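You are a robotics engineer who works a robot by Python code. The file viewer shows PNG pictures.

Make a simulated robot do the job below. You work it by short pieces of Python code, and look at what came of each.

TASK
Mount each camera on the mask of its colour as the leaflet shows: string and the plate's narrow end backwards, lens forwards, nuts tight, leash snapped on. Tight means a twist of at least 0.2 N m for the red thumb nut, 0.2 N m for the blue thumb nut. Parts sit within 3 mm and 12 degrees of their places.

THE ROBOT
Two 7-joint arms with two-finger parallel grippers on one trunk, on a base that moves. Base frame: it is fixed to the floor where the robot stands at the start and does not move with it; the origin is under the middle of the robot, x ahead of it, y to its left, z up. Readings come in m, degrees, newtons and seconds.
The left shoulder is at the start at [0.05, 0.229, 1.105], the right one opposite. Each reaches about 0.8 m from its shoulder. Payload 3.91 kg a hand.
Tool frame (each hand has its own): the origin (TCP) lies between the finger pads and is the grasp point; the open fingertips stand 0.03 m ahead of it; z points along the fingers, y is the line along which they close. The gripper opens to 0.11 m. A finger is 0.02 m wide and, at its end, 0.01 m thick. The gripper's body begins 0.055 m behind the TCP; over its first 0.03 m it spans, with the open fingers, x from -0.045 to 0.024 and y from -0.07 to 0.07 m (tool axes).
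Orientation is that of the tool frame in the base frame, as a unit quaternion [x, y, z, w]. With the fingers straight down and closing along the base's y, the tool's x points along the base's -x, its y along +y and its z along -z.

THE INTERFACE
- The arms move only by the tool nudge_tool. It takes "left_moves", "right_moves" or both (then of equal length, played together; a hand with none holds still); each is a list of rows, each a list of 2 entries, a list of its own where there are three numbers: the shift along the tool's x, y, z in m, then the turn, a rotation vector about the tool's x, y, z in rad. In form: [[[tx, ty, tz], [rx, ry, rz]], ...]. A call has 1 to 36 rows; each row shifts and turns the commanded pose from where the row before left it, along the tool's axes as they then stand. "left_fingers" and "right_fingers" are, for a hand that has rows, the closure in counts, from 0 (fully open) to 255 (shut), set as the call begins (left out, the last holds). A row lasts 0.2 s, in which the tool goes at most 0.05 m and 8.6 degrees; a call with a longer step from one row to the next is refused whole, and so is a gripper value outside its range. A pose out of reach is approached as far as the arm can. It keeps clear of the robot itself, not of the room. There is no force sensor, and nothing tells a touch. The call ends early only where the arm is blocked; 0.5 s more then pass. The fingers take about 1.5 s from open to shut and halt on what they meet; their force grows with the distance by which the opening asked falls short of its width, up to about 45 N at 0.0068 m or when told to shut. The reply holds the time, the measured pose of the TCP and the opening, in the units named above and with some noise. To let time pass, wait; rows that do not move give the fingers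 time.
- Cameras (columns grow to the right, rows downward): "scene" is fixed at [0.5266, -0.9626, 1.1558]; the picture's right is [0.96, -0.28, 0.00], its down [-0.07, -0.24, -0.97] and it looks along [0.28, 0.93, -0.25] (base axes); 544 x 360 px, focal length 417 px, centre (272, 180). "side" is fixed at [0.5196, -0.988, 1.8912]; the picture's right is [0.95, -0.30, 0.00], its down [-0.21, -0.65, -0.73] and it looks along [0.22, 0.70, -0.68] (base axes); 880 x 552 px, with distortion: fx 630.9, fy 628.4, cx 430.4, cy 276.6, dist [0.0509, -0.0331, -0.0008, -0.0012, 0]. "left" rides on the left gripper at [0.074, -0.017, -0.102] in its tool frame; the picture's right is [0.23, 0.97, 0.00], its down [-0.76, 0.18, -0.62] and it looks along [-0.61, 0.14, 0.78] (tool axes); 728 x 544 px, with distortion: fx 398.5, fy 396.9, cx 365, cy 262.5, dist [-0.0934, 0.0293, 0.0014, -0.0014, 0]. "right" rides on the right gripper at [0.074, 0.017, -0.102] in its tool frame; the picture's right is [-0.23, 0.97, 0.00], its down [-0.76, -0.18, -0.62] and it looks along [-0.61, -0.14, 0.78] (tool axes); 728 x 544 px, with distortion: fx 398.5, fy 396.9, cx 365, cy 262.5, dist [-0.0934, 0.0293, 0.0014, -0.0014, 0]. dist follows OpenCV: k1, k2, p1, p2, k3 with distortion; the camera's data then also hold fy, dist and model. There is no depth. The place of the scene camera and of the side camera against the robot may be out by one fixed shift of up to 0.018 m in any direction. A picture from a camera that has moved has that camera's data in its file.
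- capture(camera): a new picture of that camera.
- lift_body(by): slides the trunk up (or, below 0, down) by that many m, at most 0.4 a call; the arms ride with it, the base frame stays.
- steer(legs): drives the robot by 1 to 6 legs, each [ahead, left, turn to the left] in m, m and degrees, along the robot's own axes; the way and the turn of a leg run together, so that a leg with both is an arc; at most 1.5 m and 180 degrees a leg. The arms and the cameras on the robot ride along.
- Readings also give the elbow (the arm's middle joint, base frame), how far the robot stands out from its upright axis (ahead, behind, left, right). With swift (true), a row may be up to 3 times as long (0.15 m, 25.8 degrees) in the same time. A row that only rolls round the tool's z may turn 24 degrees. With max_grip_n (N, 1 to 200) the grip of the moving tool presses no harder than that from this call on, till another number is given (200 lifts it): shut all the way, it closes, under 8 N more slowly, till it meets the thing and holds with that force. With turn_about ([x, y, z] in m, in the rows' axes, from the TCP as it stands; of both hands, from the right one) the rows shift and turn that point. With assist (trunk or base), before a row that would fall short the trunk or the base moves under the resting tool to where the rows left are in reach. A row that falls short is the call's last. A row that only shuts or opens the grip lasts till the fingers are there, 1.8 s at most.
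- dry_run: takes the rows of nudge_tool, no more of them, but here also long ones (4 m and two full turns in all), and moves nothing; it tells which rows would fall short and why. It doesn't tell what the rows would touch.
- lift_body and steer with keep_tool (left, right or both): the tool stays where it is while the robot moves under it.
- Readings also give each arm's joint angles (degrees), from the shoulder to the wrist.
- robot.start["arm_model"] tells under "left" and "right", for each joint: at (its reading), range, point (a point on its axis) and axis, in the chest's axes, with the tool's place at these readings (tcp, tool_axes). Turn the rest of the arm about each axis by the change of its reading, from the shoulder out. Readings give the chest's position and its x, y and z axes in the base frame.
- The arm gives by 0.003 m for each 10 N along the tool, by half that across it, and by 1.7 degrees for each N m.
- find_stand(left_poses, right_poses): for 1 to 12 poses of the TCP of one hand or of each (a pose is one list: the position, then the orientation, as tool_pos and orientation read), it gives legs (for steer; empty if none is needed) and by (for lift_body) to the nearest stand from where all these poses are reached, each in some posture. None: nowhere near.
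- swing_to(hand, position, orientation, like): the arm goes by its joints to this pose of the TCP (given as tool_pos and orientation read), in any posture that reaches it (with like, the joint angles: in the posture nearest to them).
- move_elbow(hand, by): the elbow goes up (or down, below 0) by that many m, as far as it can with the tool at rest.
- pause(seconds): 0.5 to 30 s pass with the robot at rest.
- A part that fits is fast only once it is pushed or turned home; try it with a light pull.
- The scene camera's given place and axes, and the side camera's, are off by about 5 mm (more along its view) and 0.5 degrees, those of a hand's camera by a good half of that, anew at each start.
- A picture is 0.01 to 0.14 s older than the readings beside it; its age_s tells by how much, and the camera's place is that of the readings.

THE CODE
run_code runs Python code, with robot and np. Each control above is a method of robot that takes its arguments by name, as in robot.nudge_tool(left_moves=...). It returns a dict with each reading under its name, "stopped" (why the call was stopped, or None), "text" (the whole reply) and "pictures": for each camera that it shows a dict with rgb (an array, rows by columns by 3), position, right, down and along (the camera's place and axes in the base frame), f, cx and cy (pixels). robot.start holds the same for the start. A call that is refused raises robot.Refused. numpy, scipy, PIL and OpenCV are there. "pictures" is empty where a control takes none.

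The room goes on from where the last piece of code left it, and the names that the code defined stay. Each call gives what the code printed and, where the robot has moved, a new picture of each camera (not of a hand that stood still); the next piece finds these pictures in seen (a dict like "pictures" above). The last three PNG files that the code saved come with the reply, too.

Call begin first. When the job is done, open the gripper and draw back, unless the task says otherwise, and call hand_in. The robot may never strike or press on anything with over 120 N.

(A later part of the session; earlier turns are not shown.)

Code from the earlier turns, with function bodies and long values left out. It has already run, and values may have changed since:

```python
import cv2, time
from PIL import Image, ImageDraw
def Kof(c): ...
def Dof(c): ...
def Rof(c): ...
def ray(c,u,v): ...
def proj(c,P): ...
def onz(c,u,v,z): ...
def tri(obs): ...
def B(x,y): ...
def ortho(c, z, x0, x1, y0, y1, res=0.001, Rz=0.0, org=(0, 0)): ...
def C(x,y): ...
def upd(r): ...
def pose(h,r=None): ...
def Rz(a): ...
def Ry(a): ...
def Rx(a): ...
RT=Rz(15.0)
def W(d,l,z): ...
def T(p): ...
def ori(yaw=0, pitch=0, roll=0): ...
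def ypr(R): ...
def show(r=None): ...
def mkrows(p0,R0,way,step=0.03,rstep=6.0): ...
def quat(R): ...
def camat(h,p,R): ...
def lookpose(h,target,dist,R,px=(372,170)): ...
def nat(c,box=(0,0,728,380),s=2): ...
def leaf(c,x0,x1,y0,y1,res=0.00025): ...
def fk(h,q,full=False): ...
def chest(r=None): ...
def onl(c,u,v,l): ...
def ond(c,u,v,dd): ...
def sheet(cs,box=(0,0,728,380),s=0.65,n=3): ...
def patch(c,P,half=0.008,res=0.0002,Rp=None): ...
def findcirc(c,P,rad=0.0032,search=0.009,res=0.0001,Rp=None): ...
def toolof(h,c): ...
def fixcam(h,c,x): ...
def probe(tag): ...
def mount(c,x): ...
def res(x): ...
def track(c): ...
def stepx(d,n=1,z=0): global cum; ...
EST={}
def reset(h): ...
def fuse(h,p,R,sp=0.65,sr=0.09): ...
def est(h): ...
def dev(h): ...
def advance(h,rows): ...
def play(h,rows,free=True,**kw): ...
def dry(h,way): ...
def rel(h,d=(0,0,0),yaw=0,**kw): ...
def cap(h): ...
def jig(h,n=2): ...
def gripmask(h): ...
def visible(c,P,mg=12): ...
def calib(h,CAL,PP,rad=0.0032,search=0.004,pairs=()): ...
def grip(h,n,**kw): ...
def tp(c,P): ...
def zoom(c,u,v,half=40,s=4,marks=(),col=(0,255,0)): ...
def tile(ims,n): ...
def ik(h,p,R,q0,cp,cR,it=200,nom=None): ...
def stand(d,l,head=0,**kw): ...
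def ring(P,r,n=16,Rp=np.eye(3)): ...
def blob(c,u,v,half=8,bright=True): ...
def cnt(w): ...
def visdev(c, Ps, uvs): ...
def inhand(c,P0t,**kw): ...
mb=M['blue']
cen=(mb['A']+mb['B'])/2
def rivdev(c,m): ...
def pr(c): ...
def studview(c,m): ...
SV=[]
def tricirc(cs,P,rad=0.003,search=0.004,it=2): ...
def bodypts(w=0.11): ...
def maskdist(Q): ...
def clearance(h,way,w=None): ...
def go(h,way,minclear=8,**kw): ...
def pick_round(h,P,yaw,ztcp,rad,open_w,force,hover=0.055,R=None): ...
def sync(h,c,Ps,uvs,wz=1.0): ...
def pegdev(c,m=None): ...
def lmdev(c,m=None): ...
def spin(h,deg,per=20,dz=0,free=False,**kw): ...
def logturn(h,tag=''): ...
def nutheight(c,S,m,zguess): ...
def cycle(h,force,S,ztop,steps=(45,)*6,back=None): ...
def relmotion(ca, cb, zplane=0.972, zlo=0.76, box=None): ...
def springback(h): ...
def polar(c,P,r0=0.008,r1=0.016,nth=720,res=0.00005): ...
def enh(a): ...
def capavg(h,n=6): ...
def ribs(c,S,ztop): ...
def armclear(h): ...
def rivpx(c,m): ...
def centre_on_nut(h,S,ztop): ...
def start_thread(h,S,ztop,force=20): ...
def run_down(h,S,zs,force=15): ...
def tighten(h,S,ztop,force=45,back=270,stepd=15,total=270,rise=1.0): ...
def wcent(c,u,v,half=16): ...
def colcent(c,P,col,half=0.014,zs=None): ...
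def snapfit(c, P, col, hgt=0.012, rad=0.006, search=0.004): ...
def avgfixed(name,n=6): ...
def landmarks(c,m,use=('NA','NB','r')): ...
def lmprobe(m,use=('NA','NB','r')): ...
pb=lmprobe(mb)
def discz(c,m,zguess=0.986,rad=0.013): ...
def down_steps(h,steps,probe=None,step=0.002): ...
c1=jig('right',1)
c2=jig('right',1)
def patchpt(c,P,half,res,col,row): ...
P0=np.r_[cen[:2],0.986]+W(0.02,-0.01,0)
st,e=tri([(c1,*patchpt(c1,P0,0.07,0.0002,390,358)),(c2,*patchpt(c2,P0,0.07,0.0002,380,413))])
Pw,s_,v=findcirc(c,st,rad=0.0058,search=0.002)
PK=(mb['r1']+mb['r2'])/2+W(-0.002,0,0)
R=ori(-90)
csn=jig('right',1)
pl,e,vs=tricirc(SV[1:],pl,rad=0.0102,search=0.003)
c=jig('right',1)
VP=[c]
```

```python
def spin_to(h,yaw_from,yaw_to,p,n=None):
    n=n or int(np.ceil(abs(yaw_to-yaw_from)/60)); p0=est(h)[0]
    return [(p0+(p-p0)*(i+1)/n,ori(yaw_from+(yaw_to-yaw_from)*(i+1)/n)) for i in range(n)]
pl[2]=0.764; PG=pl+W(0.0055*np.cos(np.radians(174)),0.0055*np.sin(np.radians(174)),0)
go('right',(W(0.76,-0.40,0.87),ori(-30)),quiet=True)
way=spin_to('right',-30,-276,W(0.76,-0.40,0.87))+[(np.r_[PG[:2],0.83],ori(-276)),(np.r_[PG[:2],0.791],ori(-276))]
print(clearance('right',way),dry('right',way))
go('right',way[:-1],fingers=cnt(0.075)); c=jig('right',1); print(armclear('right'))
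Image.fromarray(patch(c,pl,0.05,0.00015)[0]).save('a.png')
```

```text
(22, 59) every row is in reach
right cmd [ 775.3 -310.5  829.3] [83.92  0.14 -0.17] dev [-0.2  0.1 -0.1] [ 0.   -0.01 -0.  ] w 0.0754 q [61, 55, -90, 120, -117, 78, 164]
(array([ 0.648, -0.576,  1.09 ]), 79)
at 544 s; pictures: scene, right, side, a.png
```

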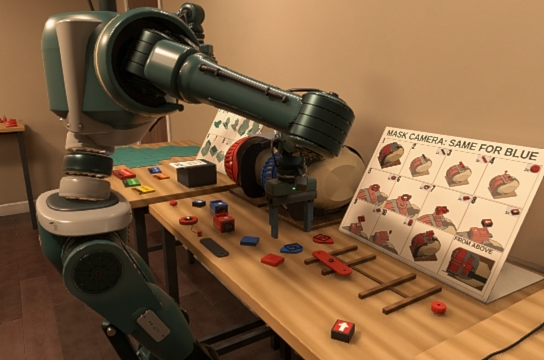

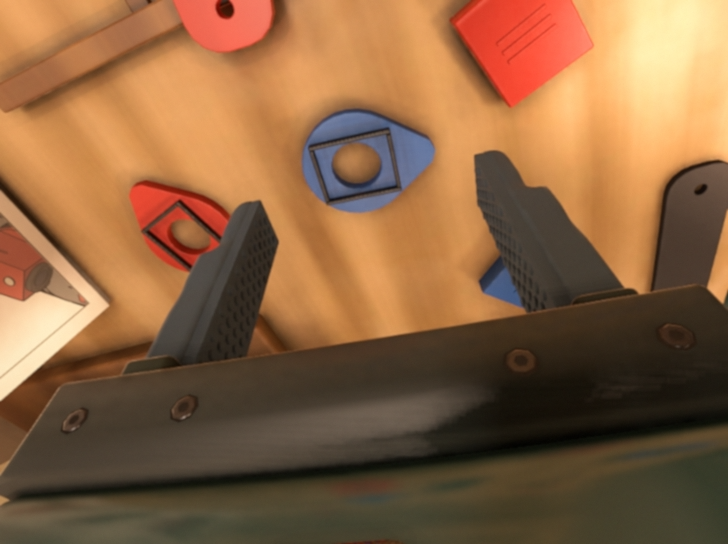

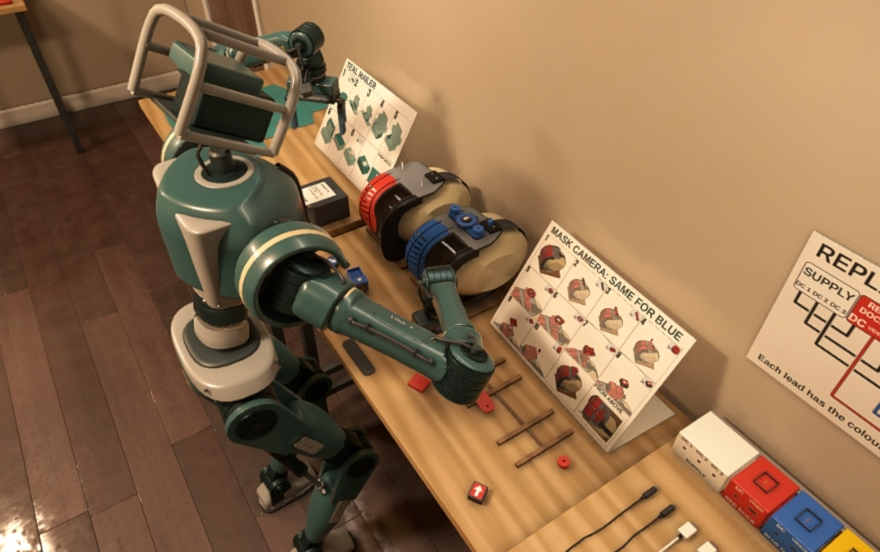

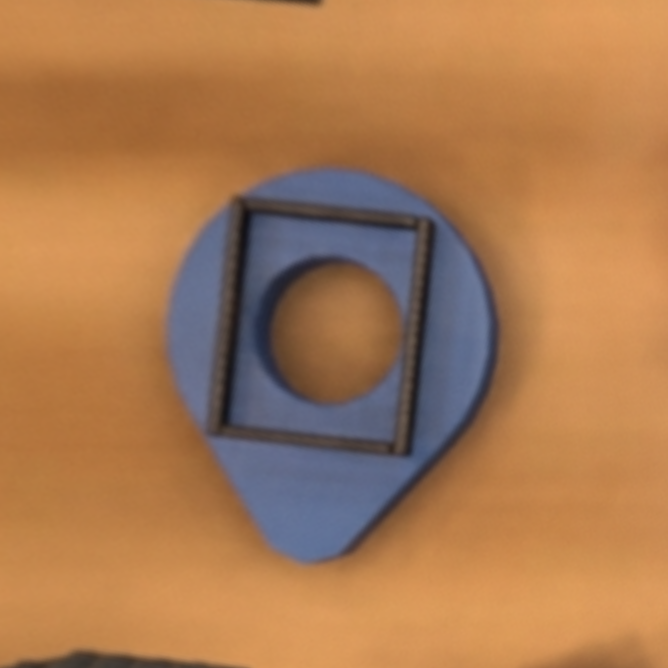

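```python
from scipy.optimize import minimize
def poly(pts,z,closed=True,ds=0.0008,trim=0.0):
    pts=np.array(pts,float)/1000; P=[];N=[]
    for a,b in zip(pts,np.roll(pts,-1,0) if closed else pts[1:]):
        L=np.linalg.norm(b-a); t=(b-a)/L
        for s in np.arange(trim/1000,L-trim/1000,ds): P.append(np.r_[a+s*t,z/1000]); N.append([t[1],-t[0],0])
    return np.array(P),np.array(N)
def rect(x0,x1,y0,y1,z,trim=1.5): return poly([(x0,y0),(x1,y0),(x1,y1),(x0,y1)],z,trim=trim)
def arc(cx,cy,r,z,a0=0,a1=360):
    th=np.radians(np.arange(a0,a1,np.degrees(0.8/r))); N=np.stack([np.cos(th),np.sin(th),0*th],1); return (np.array([cx,cy,z])+r*N)/1000,N
def cat(*ms): return np.concatenate([m[0] for m in ms]),np.concatenate([m[1] for m in ms])
def samp(im,uv): return cv2.remap(im,uv[None,:,0].astype(np.float32),uv[None,:,1].astype(np.float32),cv2.INTER_CUBIC,borderMode=cv2.BORDER_REPLICATE)[0]
def fitmodel(cs,model,P0,ang0,mode='edge',freez=False,search=0.002,asearch=3,dn=0.00035):
    cs=cs if isinstance(cs,list) else [cs]; Pm,Nm=model; ims=[cv2.GaussianBlur(np.log(c['rgb'].astype(np.float32)+8),(0,0),0.6) for c in cs]
    def pts(x):
        Rm=RT@Rz(ang0+x[2]); o=np.array(P0)+W(x[0],x[1],x[3] if freez else 0)/1000; return o+Pm@Rm.T,Nm@Rm.T,o
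    def score(x):
        P,N,o=pts(x); s=0
        for c,im in zip(cs,ims):
            if mode=='edge': s+=np.sqrt(np.linalg.norm(samp(im,proj(c,P+dn*N))-samp(im,proj(c,P-dn*N)),axis=1)).mean()
            else: s+=((samp(im,proj(c,P+0.002*N))+samp(im,proj(c,P-0.002*N)))/2-samp(im,proj(c,P))).sum(1).clip(-1,2).mean()
        return -s
    g=np.arange(-search*1000,search*1000+.01,0.5); cand=[(a,b,t,0) for a in g for b in g for t in np.arange(-asearch,asearch+.01,1.5)]
    x=np.array(cand[int(np.argmin([score(k) for k in cand]))],float)
    x=minimize(score,x,method='Nelder-Mead',options=dict(initial_simplex=np.vstack([x,x+np.diag([.3,.3,.7,.5])]),xatol=0.02,fatol=1e-5)).x
    P,N,o=pts(x); vs=[]
    for c in cs:
        uv=proj(c,P); m=(uv.max(0)+uv.min(0))/2; hf=int((uv.max(0)-uv.min(0)).max()/2+22); vs.append(zoom(c,*m,hf,max(2,int(round(230/hf))),uv[::3]))
    return o,ang0+x[2],vs
PLATE=rect(-17.2,17.2,-14,14,2.0)
o,a,vs=fitmodel([c,SV[2],SV[3],VP[0]],PLATE,pl,174,'ridge',freez=True); print(T(o),a); zpl=o[2]
go('right',(np.r_[PG[:2],0.800],ori(-276)),step=0.012); c=jig('right',1)
o,a,v2=fitmodel(c,PLATE,o,a,'ridge'); print(T(o),a)
tile(vs[:2]+v2,3).save('a.png')
```

```text
[ 0.7821 -0.3112  0.7632] 173.99494421751263
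right cmd [ 776.3 -310.8  800.3] [83.98  0.06 -0.04] dev [-0.3  0.5  1. ] [ 0.23 -0.17 -0.06] w 0.0754 q [58, 54, -91, 117, -120, 75, 164]
[ 0.7825 -0.3111  0.7632] 173.8301160950214
at 546 s; pictures: scene, right, side, a.png
```

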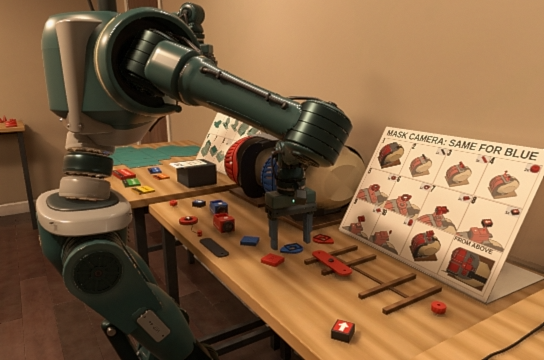

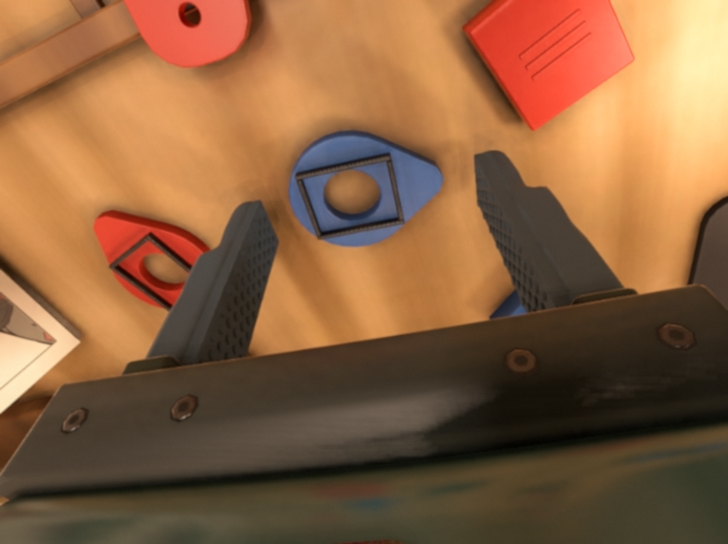

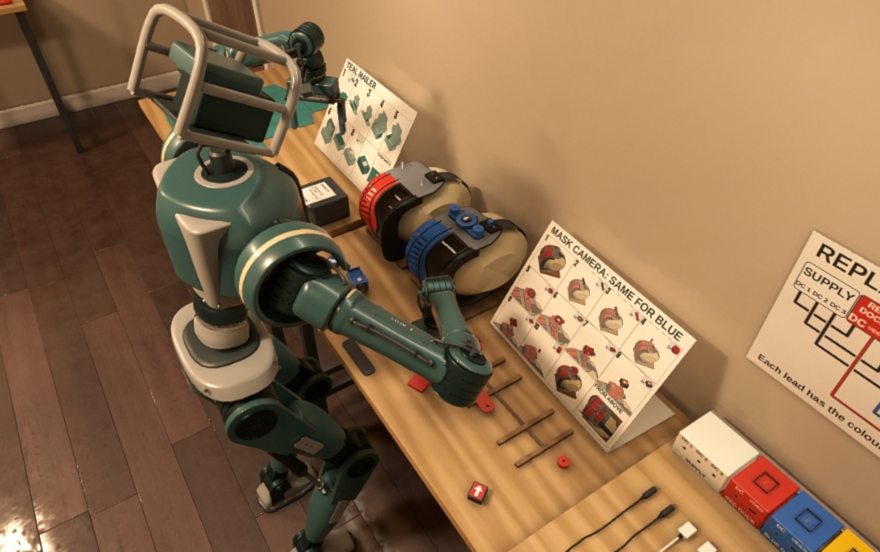

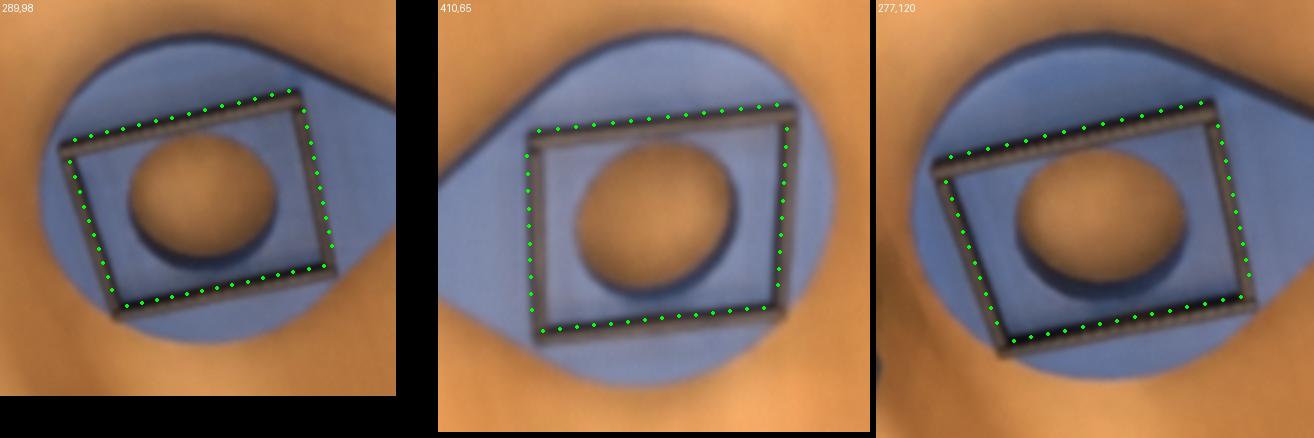

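```python
def to_table(h,xy,R,z=0.7902,probe=None):
    go(h,(np.r_[xy[:2],z+0.003],R),step=0.004,check=False,quiet=True); jig(h,1)
    go(h,(np.r_[xy[:2],z],R),step=0.002,check=False,free=False)
PG=o+W(0.0053*np.cos(np.radians(a)),0.0053*np.sin(np.radians(a)),0)
to_table('right',PG,ori(a-450))
grip('right',cnt(0.064)); print(grip('right',255,max_grip_n=30))
rel('right',(0,0,5),step=0.002,quiet=True); rel('right',(0,0,25),step=0.01); c=cap('right')
def held(c,model,off_guess,ang_rel,mode,**kw):
    y=ypr(c['tR'])[0]; o,a,vs=fitmodel(c,model,c['tp']+c['tR']@np.array(off_guess),y+ang_rel,mode,**kw)
    t=c['tR'].T@(o-c['tp']); print('in hand',(1000*t).round(2),'angle',round(a-y,2)); return t,a-y,vs
tpl,apl,vs=held(c,PLATE,[0,-0.0053,0.7902-zpl],90,'ridge',asearch=9); tile(vs,1).save('a.png')
```

```text
right cmd [ 777.2 -310.6  790.2] [83.83 -0.   -0.  ] dev [ 0.6  0.1 -0.4] [-0.32  0.06  0.25] w 0.0754 q [56, 52, -91, 115, -121, 75, 163]
0.0575
right cmd [ 777.2 -310.7  820.3] [83.89 -0.07  0.01] dev [ 0.3 -0.3 -0.4] [-0.25  0.05  0.2 ] w 0.0575 q [60, 54, -90, 118, -118, 77, 164]
in hand [-0.39 -5.43 27.02] angle 89.9
at 553 s; pictures: scene, right, side, a.png
```

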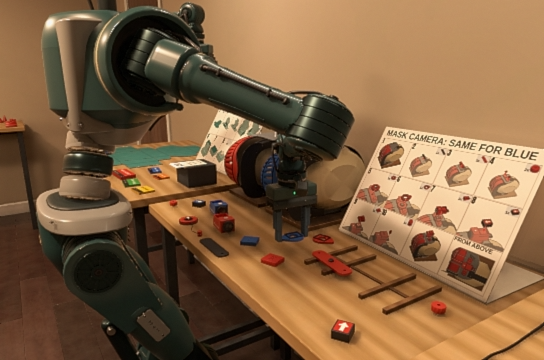

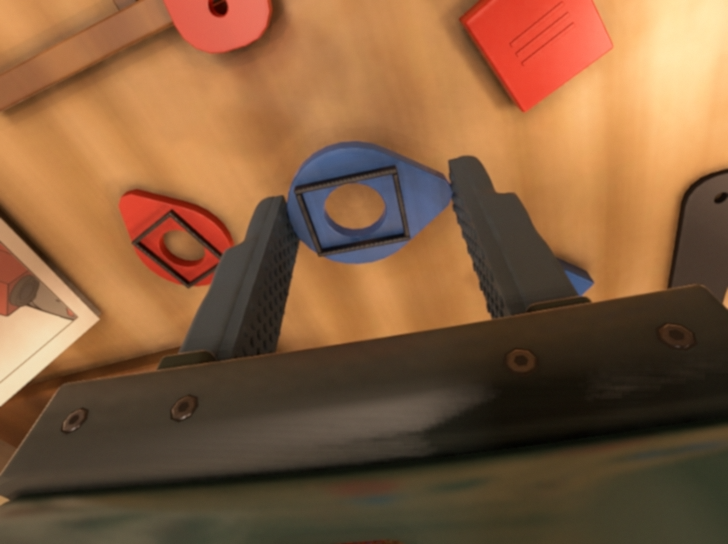

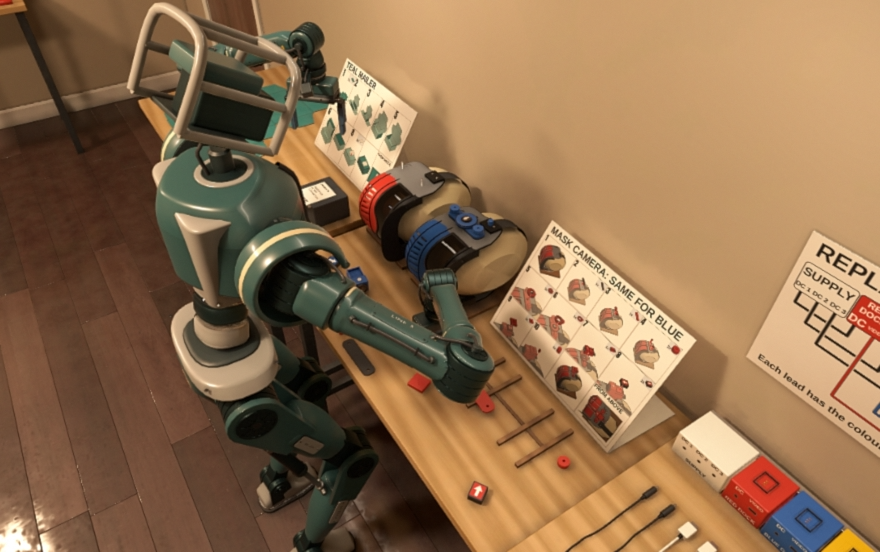

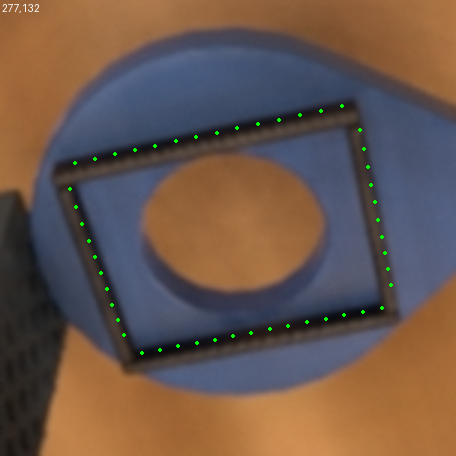

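```python
R=ori(0.0-apl); TG=np.r_[cen[:2],0]-np.r_[(R@tpl)[:2],0]
go('right',[(W(0.76,-0.38,0.87),ori(-270)),(W(0.77,-0.38,1.0),ori(-210)),(W(0.82,-0.32,1.07),ori(-150)),(TG+[0,0,1.06],R)],step=0.03)
go('right',(TG+[0,0,1.026],R),step=0.01); c=jig('right',1); print(pb(c))
tpl2,apl2,vs=held(c,PLATE,tpl,apl,'ridge'); tile(vs,1).save('a.png')
```

```text
right cmd [ 972.7 -136.3 1059.6] [-90.04  -0.09  -0.07] dev [-0.  -0.1 -0. ] [ 0.  0. -0.] w 0.0575 q [91, 10, -80, 65, -94, 100, -35]
right cmd [ 973.8 -134.3 1026.2] [-89.76  -0.    -0.  ] dev [0.6 0.6 0.1] [-0.   -0.    0.13] w 0.0575 q [88, 10, -81, 65, -95, 97, -35]
('true', [7.1, 0.8, 1026.4], 2, 0.4)
in hand [-0.46 -5.5  27.02] angle 90.14
at 562 s; pictures: scene, right, side, a.png
```

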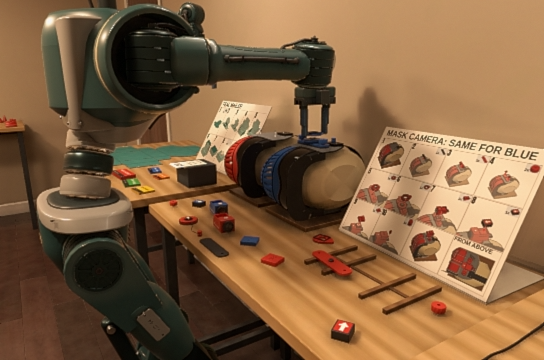

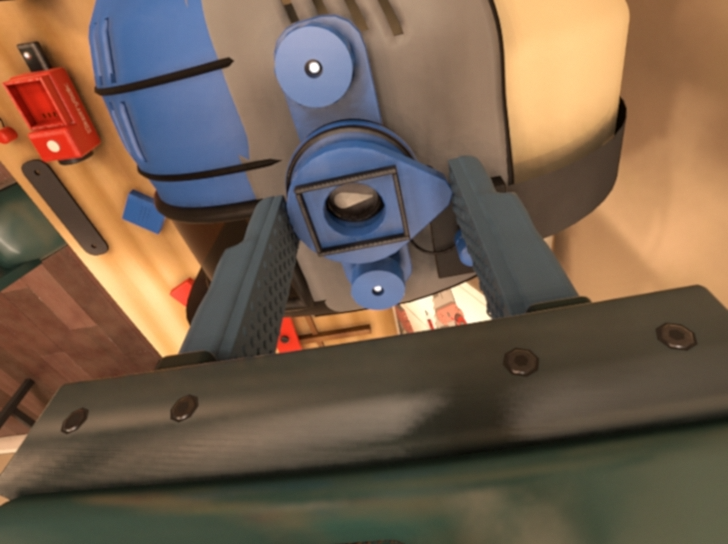

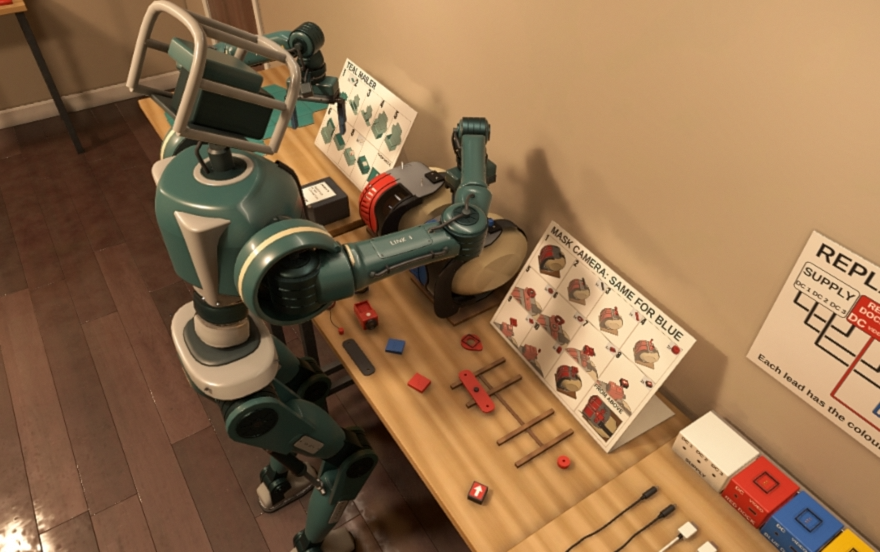

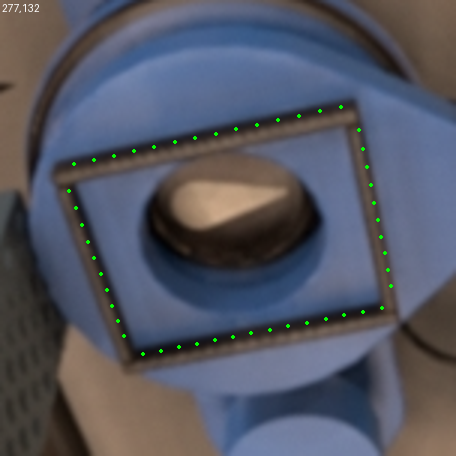

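```python
def servo(h,m,target,use=('NA','NB','r'),tol=0.35,n=3):
    # bring the true TCP to target (base frame) by the mask's landmarks
    for i in range(n):
        f=EST[h]['free']; c=cap(h); Ps,uv=landmarks(c,m,use); x,res=visdev(c,Ps,uv); e=1000*T(target-(c['tp']+x)); print('servo err',e.round(2),len(Ps),np.abs(res).max().round(1))
        if np.hypot(e[0],e[1])<tol: break
        rel(h,(e[0],e[1],e[2] if abs(e[2])>0.8 else 0),free=False,quiet=True,step=0.003)
    return c
TG=np.r_[cen[:2],0]-np.r_[(R@tpl2)[:2],0]
c=servo('right',mb,TG+[0,0,1.023])
c=down_steps('right',[2,2,2,1.5,1.5,1.5],pb)
```

```text
servo err [-1.62 -0.31 -3.3 ] 2 0.4
servo err [ 0.1   0.45 -0.79] 2 0.3
servo err [ 0.06  0.32 -0.35] 2 0.3
z 1020.6 dev [-0.2 -0.8  0. ] rot [-0.11  0.04  0.08] w 0.0575 ('true', [5.4, 0.4, 1021.3], 2, 0.0)
z 1018.6 dev [-0.8  0.2  0.8] rot [-0.02  0.11  0.08] w 0.0575 ('true', [5.3, 0.4, 1019.9], 2, 0.2)
z 1016.6 dev [ 0.8 -0.1 -0.1] rot [-0.04 -0.05  0.08] w 0.0575 ('true', [5.6, 0.1, 1017.3], 2, 0.3)
z 1015.1 dev [-0.3  0.5  1.2] rot [-0.13 -0.12  0.08] w 0.0575 ('true', [5.4, 0.2, 1016.8], 2, 0.3)
z 1013.6 dev [ 1.  -1.   3.4] rot [ 0.03 -0.14  0.08] w 0.0575 ('true', [6.1, -0.4, 1016.6], 2, 0.2)
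z 1012.1 dev [ 1.  -1.   4.9] rot [ 0.1  -0.23  0.08] w 0.0575 ('true', [6.1, -0.5, 1016.6], 2, 0.2)
at 566 s; pictures: scene, right, side
```

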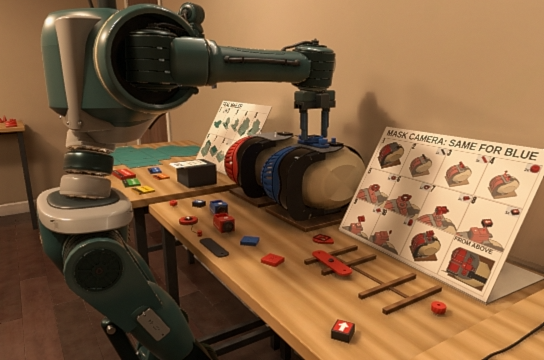

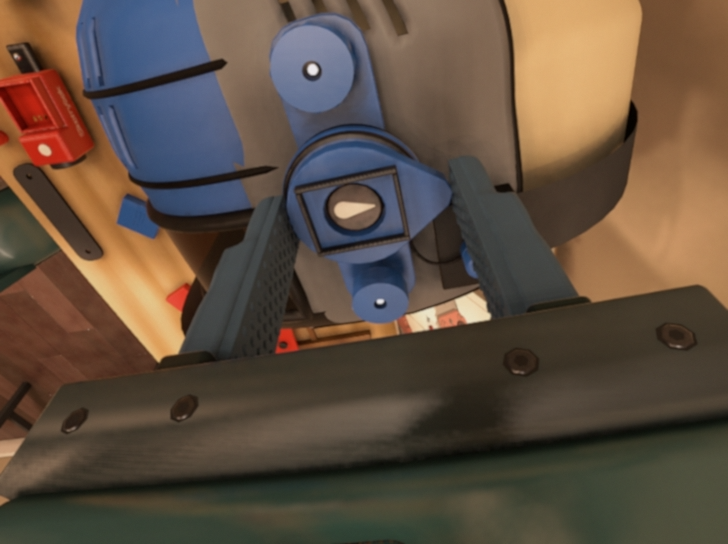

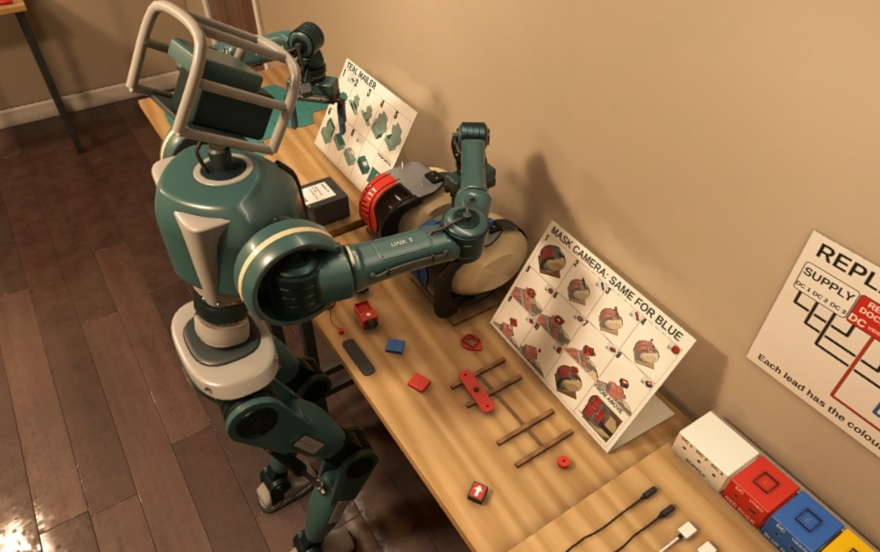

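```python
c=down_steps('right',[1.5,-6,-1.5,-1.5],pb)
t_,a_,vs=held(c,PLATE,tpl2,apl2,'ridge')
```

```text
z 1010.6 dev [ 1.  -1.   6.4] rot [ 0.1  -0.23  0.08] w 0.0575 ('true', [6.1, -0.5, 1016.6], 2, 0.2)
z 1016.6 dev [ 1.  -1.   0.4] rot [ 0.12 -0.07  0.08] w 0.0575 ('true', [6.1, -0.4, 1016.6], 2, 0.1)
z 1018.1 dev [ 1.  -0.9 -1. ] rot [ 0.03 -0.14  0.08] w 0.0575 ('true', [6.1, -0.4, 1016.7], 2, 0.2)
z 1019.6 dev [ 1.  -0.9 -2.5] rot [ 0.03 -0.14  0.08] w 0.0575 ('true', [6.2, -0.4, 1016.7], 2, 0.1)
in hand [-0.53 -5.49 27.02] angle 90.14
at 569 s; pictures: scene, side
```

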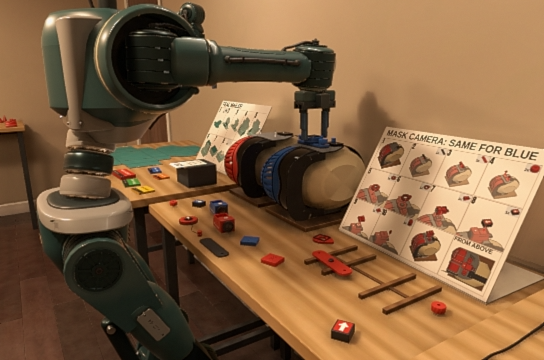

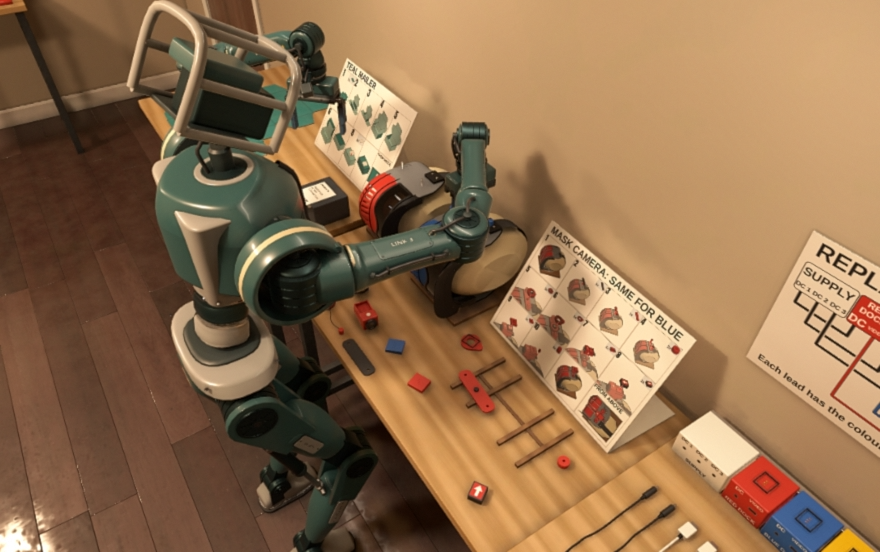

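```python
rel('right',(0,0,-2.5),free=False,quiet=True); print(grip('right',cnt(0.066)))
rel('right',(0,0,25),step=0.008,quiet=True); c=jig('right',1); Ps,uv=landmarks(c,mb); sync('right',c,Ps,uv,0.5)
o,a,vs=fitmodel(c,PLATE,np.r_[cen[:2],0.9897],0,'ridge'); print('plate',1000*T(o-cen*[1,1,0]),a); mb['plate']=(o,a)
go('left',(W(0.66,0.36,1.15),ori(60)),quiet=True,check=False)
go('right',[(W(0.93,-0.12,1.07),ori(-90)),(W(0.76,-0.02,1.04),ori(-70))],fingers=0,quiet=True)
VC=[]
for p,R in [((0.72,0.02,0.89),ori(-90)),((0.72,0.04,0.88),ori(0)),((0.72,0.0,0.90),ori(90)),((0.70,0.04,0.87),ori(0,25))]:
    try: go('right',(W(*p),R))
    except RuntimeError as e:
        if 'stopped' in str(e): raise
        continue
    cap('right'); VC.append(jig('right',1))
sheet(VC,s=1,n=2).save('a.png')
```

```text
0.0655
sync [ 0.02 -0.43  0.73] res px [-0.1 -0.   0.2  0.1]
plate [  0.833  -0.667 989.7  ] 0.499680855523207
right cmd [719.5  19.4 889.6] [-89.98  -0.09   0.12] dev [-0.3 -0.4 -0.3] [ 0.04 -0.06  0.01] w 0.1098 q [73, -7, -97, 95, -107, 86, 13]
right cmd [720.7  40.4 880.3] [0.14 0.01 0.09] dev [0.8 0.5 0.4] [ 0.02 -0.    0.03] w 0.1098 q [78, -12, -103, 89, -102, 79, -77]
right cmd [720.2   0.5 900.3] [89.96  0.06 -0.07] dev [0.2 0.6 0.3] [ 0.01 -0.02 -0.01] w 0.1098 q [84, -5, -105, 99, -98, 76, -164]
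right cmd [700.1  39.9 870. ] [-0.02 25.33 -0.06] dev [ 0.1 -0.1 -0. ] [-0.01 -0.07 -0.01] w 0.1098 q [72, -17, -110, 98, -130, 93, -58]
at 590 s; pictures: scene, right, left, side, a.png
```

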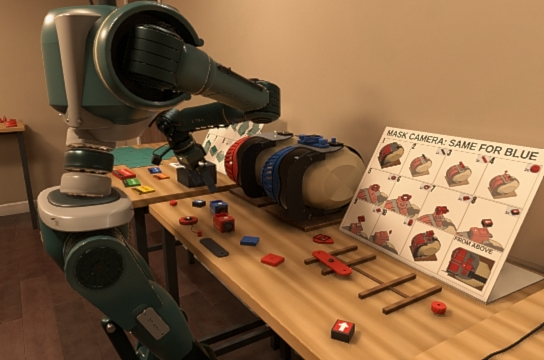

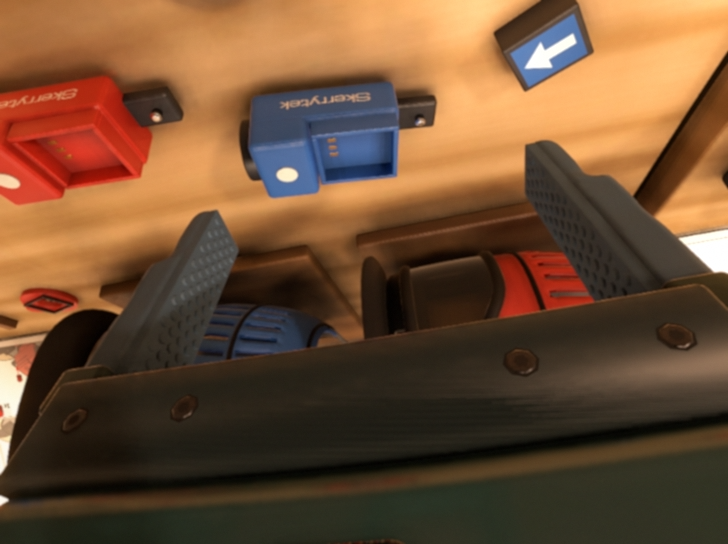

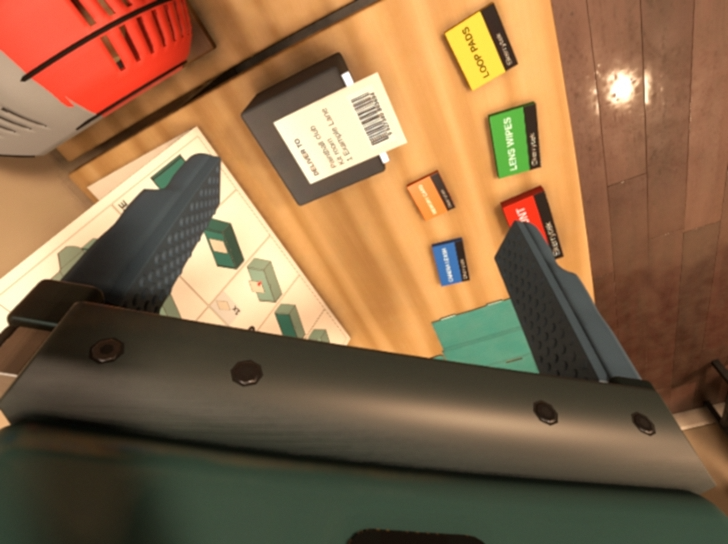

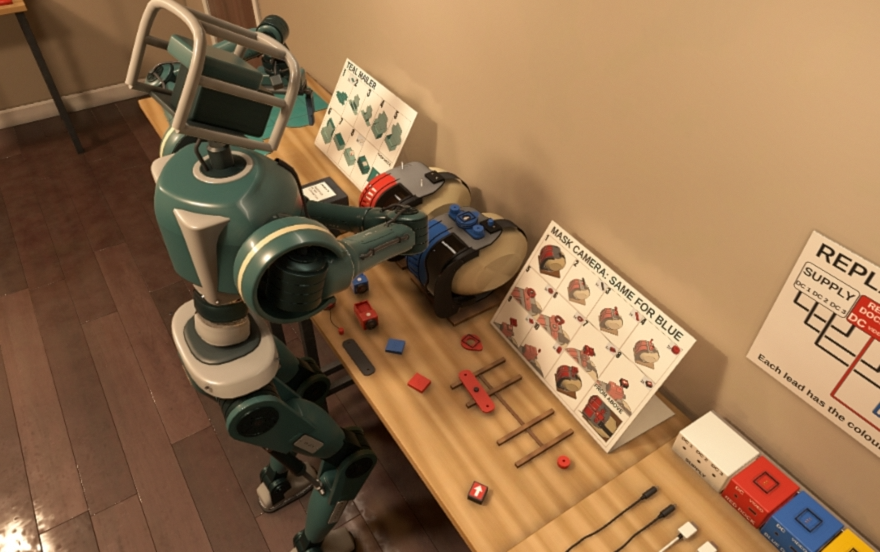

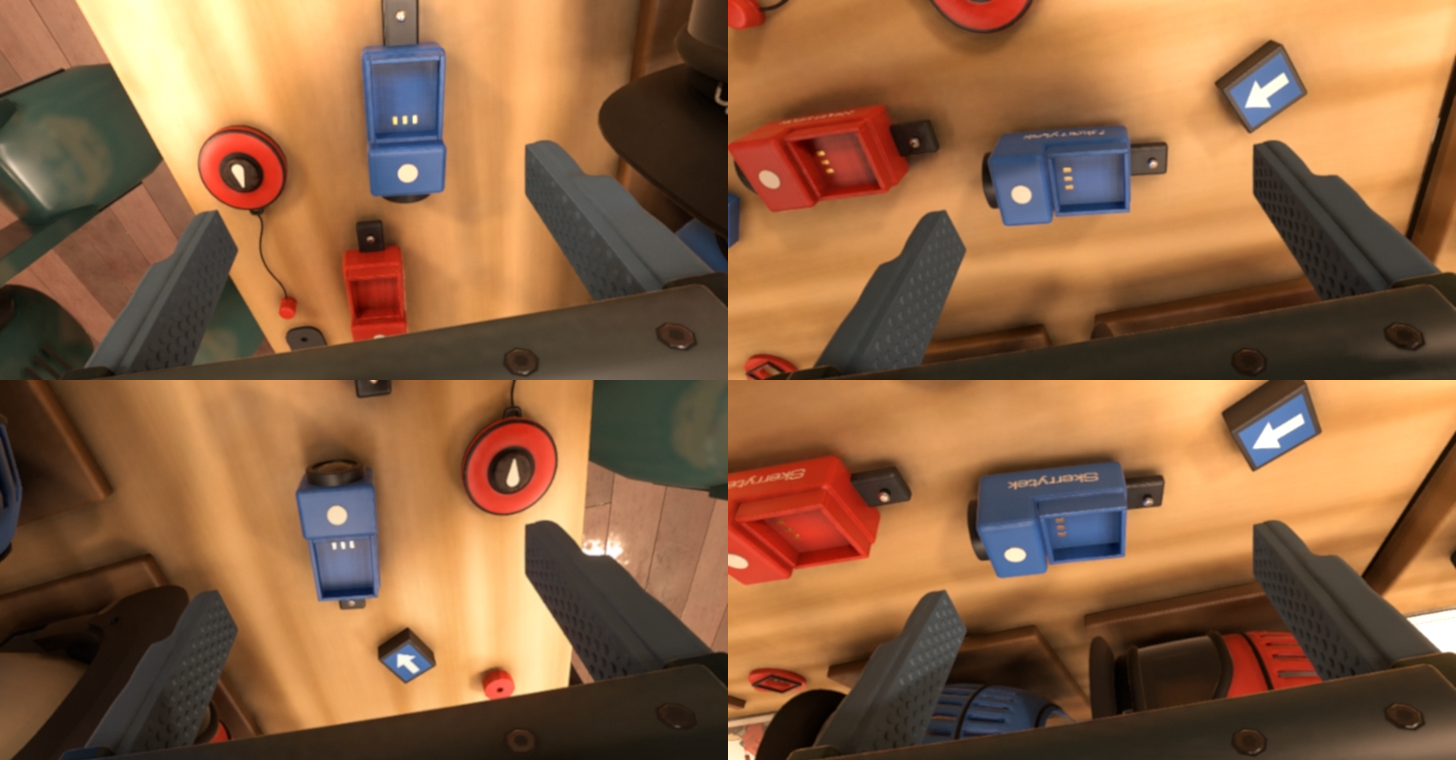

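```python
bt=tri([(VC[0],407,173),(VC[1],293,194),(VC[2],337,135),(VC[3],287,174)])[0]
bt,e,vs=tricirc(VC,bt,rad=0.0045,search=0.002); print('button',T(bt),e)
tile([zoom(VC[0],405,105,108,3),zoom(VC[1],348,175,108,3),zoom(VC[2],338,155,108,3),zoom(VC[3],340,140,108,3)],2).save('a.png')
```

```text
button [ 0.7358 -0.0017  0.801 ] [1.6, 1.1, 1.1, 0.7]
at 590 s; pictures: a.png
```

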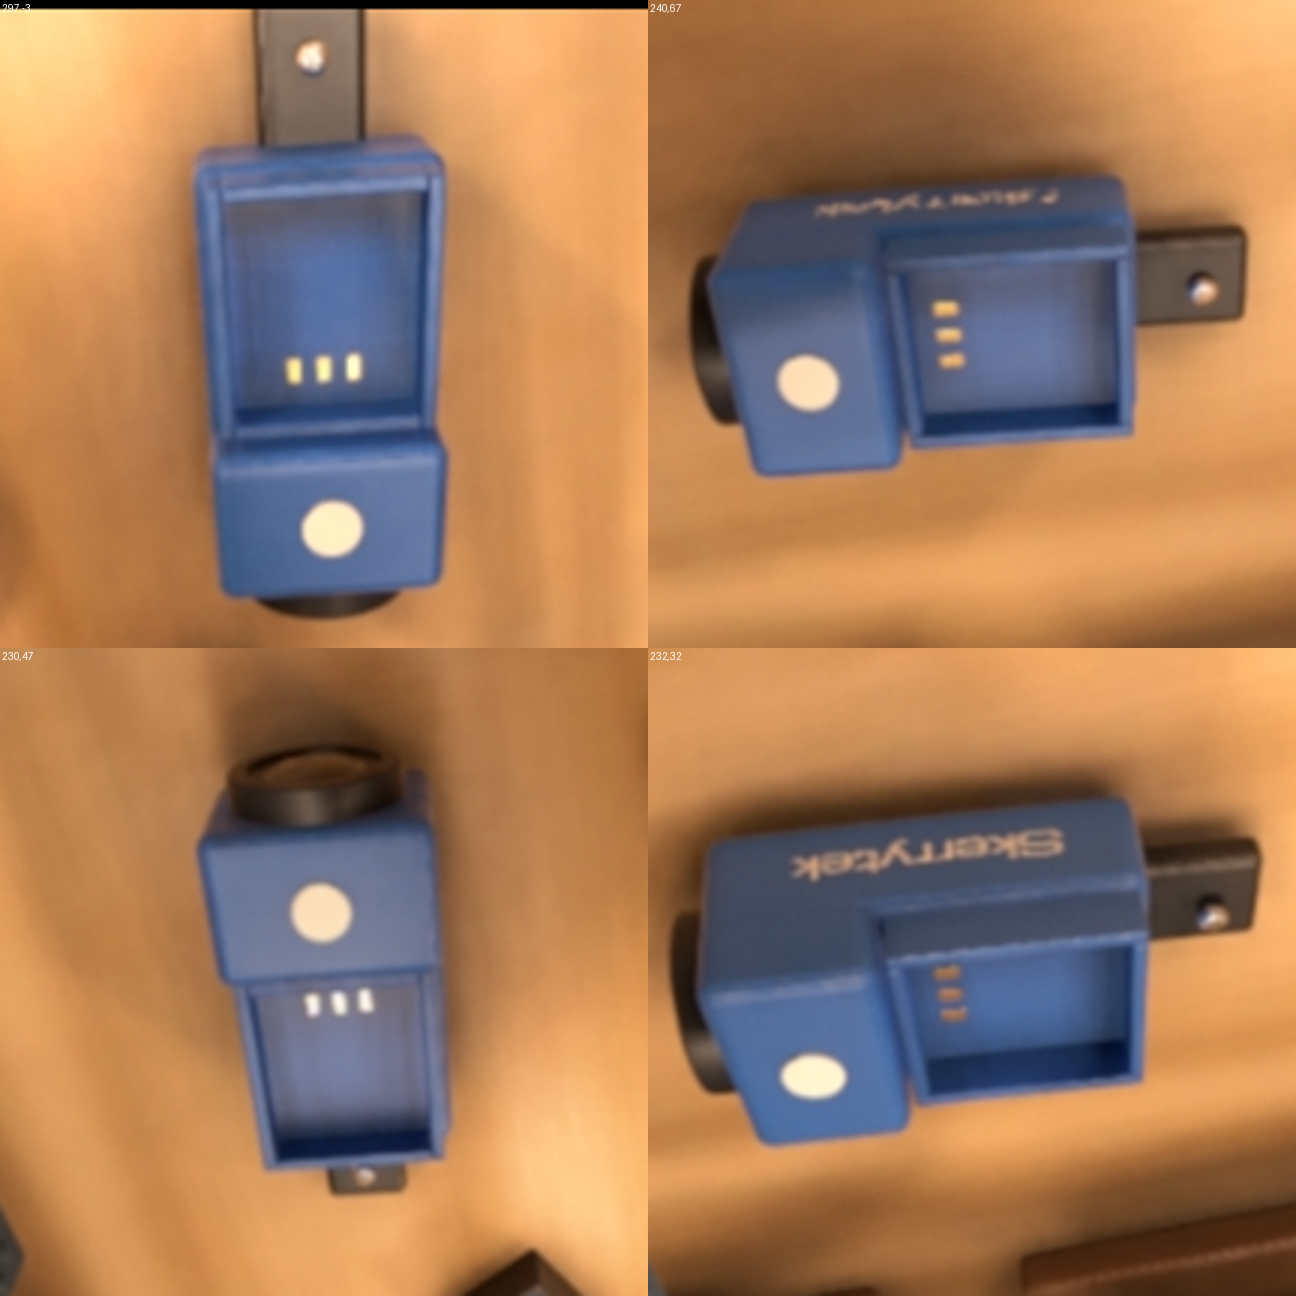

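```python
org=[(297,-3,0,0),(240,67,648,0),(230,47,0,648),(232,32,648,648)]
def Zp(i,x,y): u0,v0,ox,oy=org[i]; return (VC[i],u0+(x-ox)/3-0.5,v0+(y-oy)/3-0.5)
F_={}
F_['button']=tri([Zp(0,332,529),Zp(1,808,383),Zp(2,322,913),Zp(3,814,1076)])
F_['stud']=tri([Zp(0,312,57),Zp(1,1203,290),Zp(2,365,1176),Zp(3,1212,916)])
F_['contact']=tri([Zp(0,323,369),Zp(1,949,335),Zp(2,339,1003),Zp(3,951,994)])
F_['bay back +d']=tri([Zp(0,440,172),Zp(1,1133,434),Zp(2,266,1169),Zp(3,1142,1080)])
F_['bay back -d']=tri([Zp(0,208,186),Zp(1,1131,252),Zp(2,443,1158),Zp(3,1146,934)])
F_['bay front +d']=tri([Zp(0,432,426),Zp(1,912,447),Zp(3,918,1104)])
F_['bay front -d']=tri([Zp(0,221,437),Zp(1,890,264),Zp(3,888,959)])
F_['top front +d']=tri([Zp(0,443,585),Zp(1,755,477),Zp(2,198,843),Zp(3,762,1146)])
F_['top front -d']=tri([Zp(0,222,597),Zp(1,712,272),Zp(2,430,823),Zp(3,699,994)])
F_['top back +d']=tri([Zp(0,446,448),Zp(1,902,467),Zp(2,221,984),Zp(3,910,1128)])
F_['tab end -d']=tri([Zp(1,1247,233),Zp(2,406,1188),Zp(3,1262,853)])
F_['tab end +d']=tri([Zp(1,1243,317),Zp(2,331,1194),Zp(3,1253,929)])
F_['shoulder back -d']=tri([Zp(1,1132,218),Zp(3,1143,882),Zp(0,197,168)])
F_['bottom back -d']=tri([Zp(1,1122,176),Zp(3,1127,797)])
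F_['bottom front -d']=tri([Zp(1,748,203),Zp(3,710,843),Zp(2,424,771)])
v=T(F_['stud'][0]-F_['button'][0]); acam=np.degrees(np.arctan2(v[1],v[0])); print('backwards axis',acam)
for k,(P,e) in F_.items(): print(k,(1000*Rz(acam).T@T(P-F_['button'][0]*[1,1,0]-[0,0,0.76])).round(1),e)
print(T(F_['button'][0]))
```

```text
backwards axis 81.06467438092228
button [ 0.   0.  40.9] [0.6, 1.0, 0.1, 0.7]
stud [69.4 -0.  15.2] [0.2, 0.6, 0.8, 1.5]
contact [23.1 -0.1 26.6] [0.7, 0.9, 0.4, 0.8]
bay back +d [ 54.6 -17.9  34.6] [1.7, 1.1, 0.6, 0.7]
bay back -d [54.7 17.2 34.8] [1.2, 2.0, 0.7, 1.3]
bay front +d [ 14.9 -17.5  35. ] [0.6, 1.0, 0.9]
bay front -d [15.5 17.9 35.2] [0.7, 1.8, 1.5]
top front +d [-13.3 -19.4  38.9] [0.4, 0.5, 0.7, 1.1]
top front -d [-12.9  19.5  38.7] [0.8, 1.6, 0.8, 1.0]
top back +d [ 12.7 -19.5  38.5] [1.1, 1.4, 0.6, 0.4]
tab end -d [77.9  8.1  9.3] [0.8, 0.4, 0.4]
tab end +d [77.9 -8.9  9.6] [0.3, 0.1, 0.2]
shoulder back -d [55.7 18.8 25.3] [1.3, 1.6, 1.1]
bottom back -d [55.6 18.   4. ] [0.6, 0.7]
bottom front -d [-13.   18.7   4.9] [0.6, 0.8, 0.2]
[ 0.7361 -0.002   0.8009]
at 590 s; pictures: none, as the robot has not moved
```

```python
# camera model: origin under the body's middle at table level, x backwards
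CAMM=cat(rect(-6.0,33.5,-17.6,17.6,35,3),rect(-4.0,31.5,-15.6,15.6,35,3),arc(-21.2,0,4.7,41),poly([(-34.5,-19.3),(-34.5,19.3)],38.5,False,trim=3))
oc=F_['button'][0]*[1,1,0]+[0,0,0.76]+RT@Rz(acam)@np.array([0.0212,0,0])
oc,ac,vs=fitmodel(VC,CAMM,oc,acam,search=0.001,asearch=1.5); print(T(oc),ac)
R=ori(ac-180)
go('right',[(W(0.71,0.03,0.89),ori(-10,5)),(np.r_[oc[:2],0.875],R)],fingers=cnt(0.062)); go('right',(np.r_[oc[:2],0.835],R),step=0.015); c=jig('right',1); print(armclear('right'))
oc,ac,v2=fitmodel(c,CAMM,oc,ac,search=0.0015,asearch=1.5); print(T(oc),ac); tile(vs[:2]+v2,3).save('a.png')
```

```text
[0.7393 0.0188 0.76  ] 81.36141595286662
right cmd [739.6  18.7 874.8] [-98.81   0.2   -0.22] dev [ 0.2 -0.  -0.2] [-0.03  0.04 -0.03] w 0.0618 q [58, -6, -85, 90, -122, 98, 12]
CLEARANCE (3, 21)
Traceback (most recent call last):
  File "code89", line 7, in <module>
    go('right',[(W(0.71,0.03,0.89),ori(-10,5)),(np.r_[oc[:2],0.875],R)],fingers=cnt(0.062)); go('right',(np.r_[oc[:2],0.835],R),step=0.015); c=jig('right',1); print(armclear('right'))
                                                                                             ~~^^^^^^^^^^^^^^^^^^^^^^^^^^^^^^^^^^^^^^^^^^^^
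  File "code40", line 7, in go
    if cl[0]<minclear or cl[1]<-12: print('CLEARANCE',cl); raise RuntimeError('too near')
                                                           ^^^^^^^^^^^^^^^^^^^^^^^^^^^^^^
RuntimeError: too near
at 594 s; pictures: scene, right, side
```

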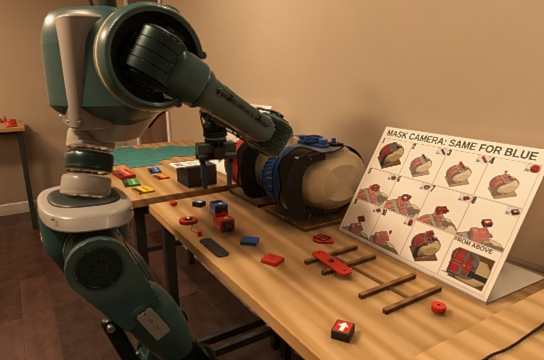

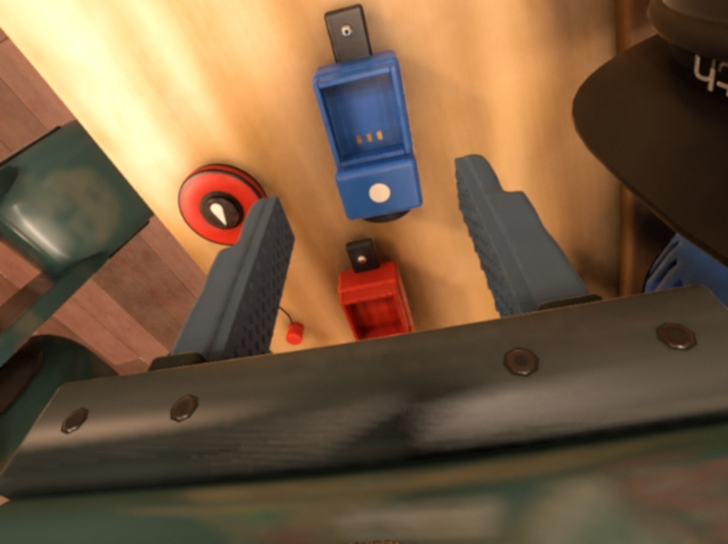

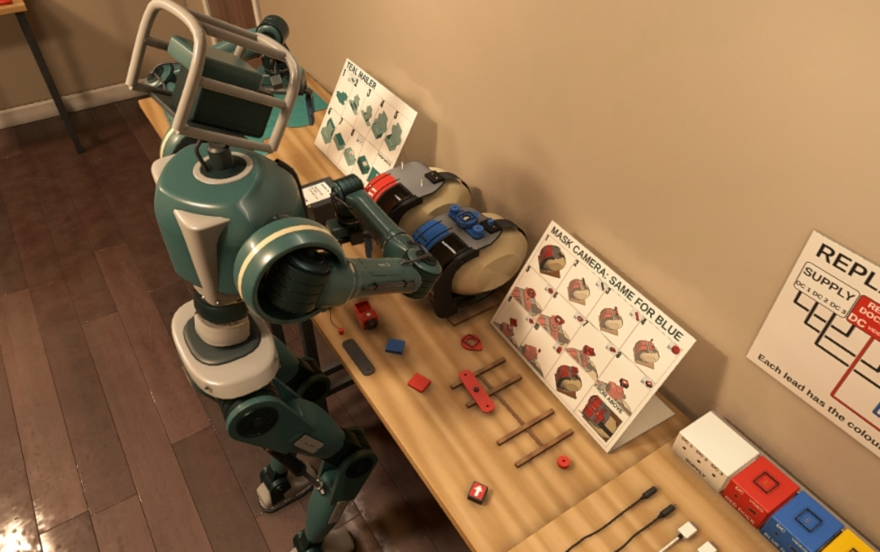

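```python
c=jig('right',1)
for u,v in((65,383),(705,285),(0,495)):
    d=c['tR'].T@ray(c,u,v); o=c['tR'].T@(c['position']-c['tp']); print('body corner',(o+d*(0.024-o[0])/d[0]).round(4))
def rim(c,box):
    g=c['rgb'].astype(float).sum(2); out=[]
    for v in range(box[2],box[3],6):
        row=g[v,box[0]:box[1]]; k=np.where(row<170)[0]
        if len(k): out.append((box[0]+k[0],v))
    return out
print('visor tip',[ (T(P).round(4),e) for P,e in [tri([(c,573,116),(VC[0],598,117),(VC[2],188,215)])]])
for l in (0.01,0.02,0.03):
    print(l,[onl(c,u,v,l)[[0,2]].round(3).tolist() for u,v in rim(c,(555,728,60,200))[::3]])
print(l,[onl(VC[2],u,v,0.02)[[0,2]].round(3).tolist() for u,v in ((188,215),(178,207),(150,210),(190,235),(175,260))])
print('visor edge seen from the front',[ond(VC[1],u,v,0.82).round(3) for u,v in ((365,335),)],[ond(VC[3],u,v,0.82).round(3) for u,v in ((372,260),(372,300),(375,335))])
print(armclear('right'))
```

```text
body corner [ 0.024  -0.0537 -0.0569]
body corner [ 0.024   0.0552 -0.0574]
body corner [ 0.024  -0.0518 -0.0767]
visor tip [(array([0.8218, 0.0142, 0.8204]), [5.0, 4.3, 0.6])]
0.01 [[0.86, 0.77], [0.844, 0.783], [0.832, 0.798], [0.825, 0.815], [0.821, 0.831], [0.819, 0.846], [0.818, 0.86], [0.815, 0.869]]
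0.02 [[0.848, 0.796], [0.834, 0.807], [0.824, 0.821], [0.817, 0.835], [0.813, 0.849], [0.812, 0.862], [0.811, 0.874], [0.808, 0.883]]
0.03 [[0.835, 0.822], [0.824, 0.832], [0.815, 0.843], [0.809, 0.856], [0.806, 0.867], [0.805, 0.879], [0.804, 0.889], [0.802, 0.896]]
0.03 [[0.829, 0.808], [0.842, 0.794], [0.864, 0.789], [0.819, 0.832], [0.819, 0.852]]
visor edge seen from the front [array([0.82 , 0.016, 0.826])] [array([0.82 , 0.023, 0.812]), array([0.82 , 0.02 , 0.839]), array([0.82 , 0.019, 0.862])]
(array([ 0.74 , -0.279,  1.034]), 72)
at 595 s; pictures: scene, side
```

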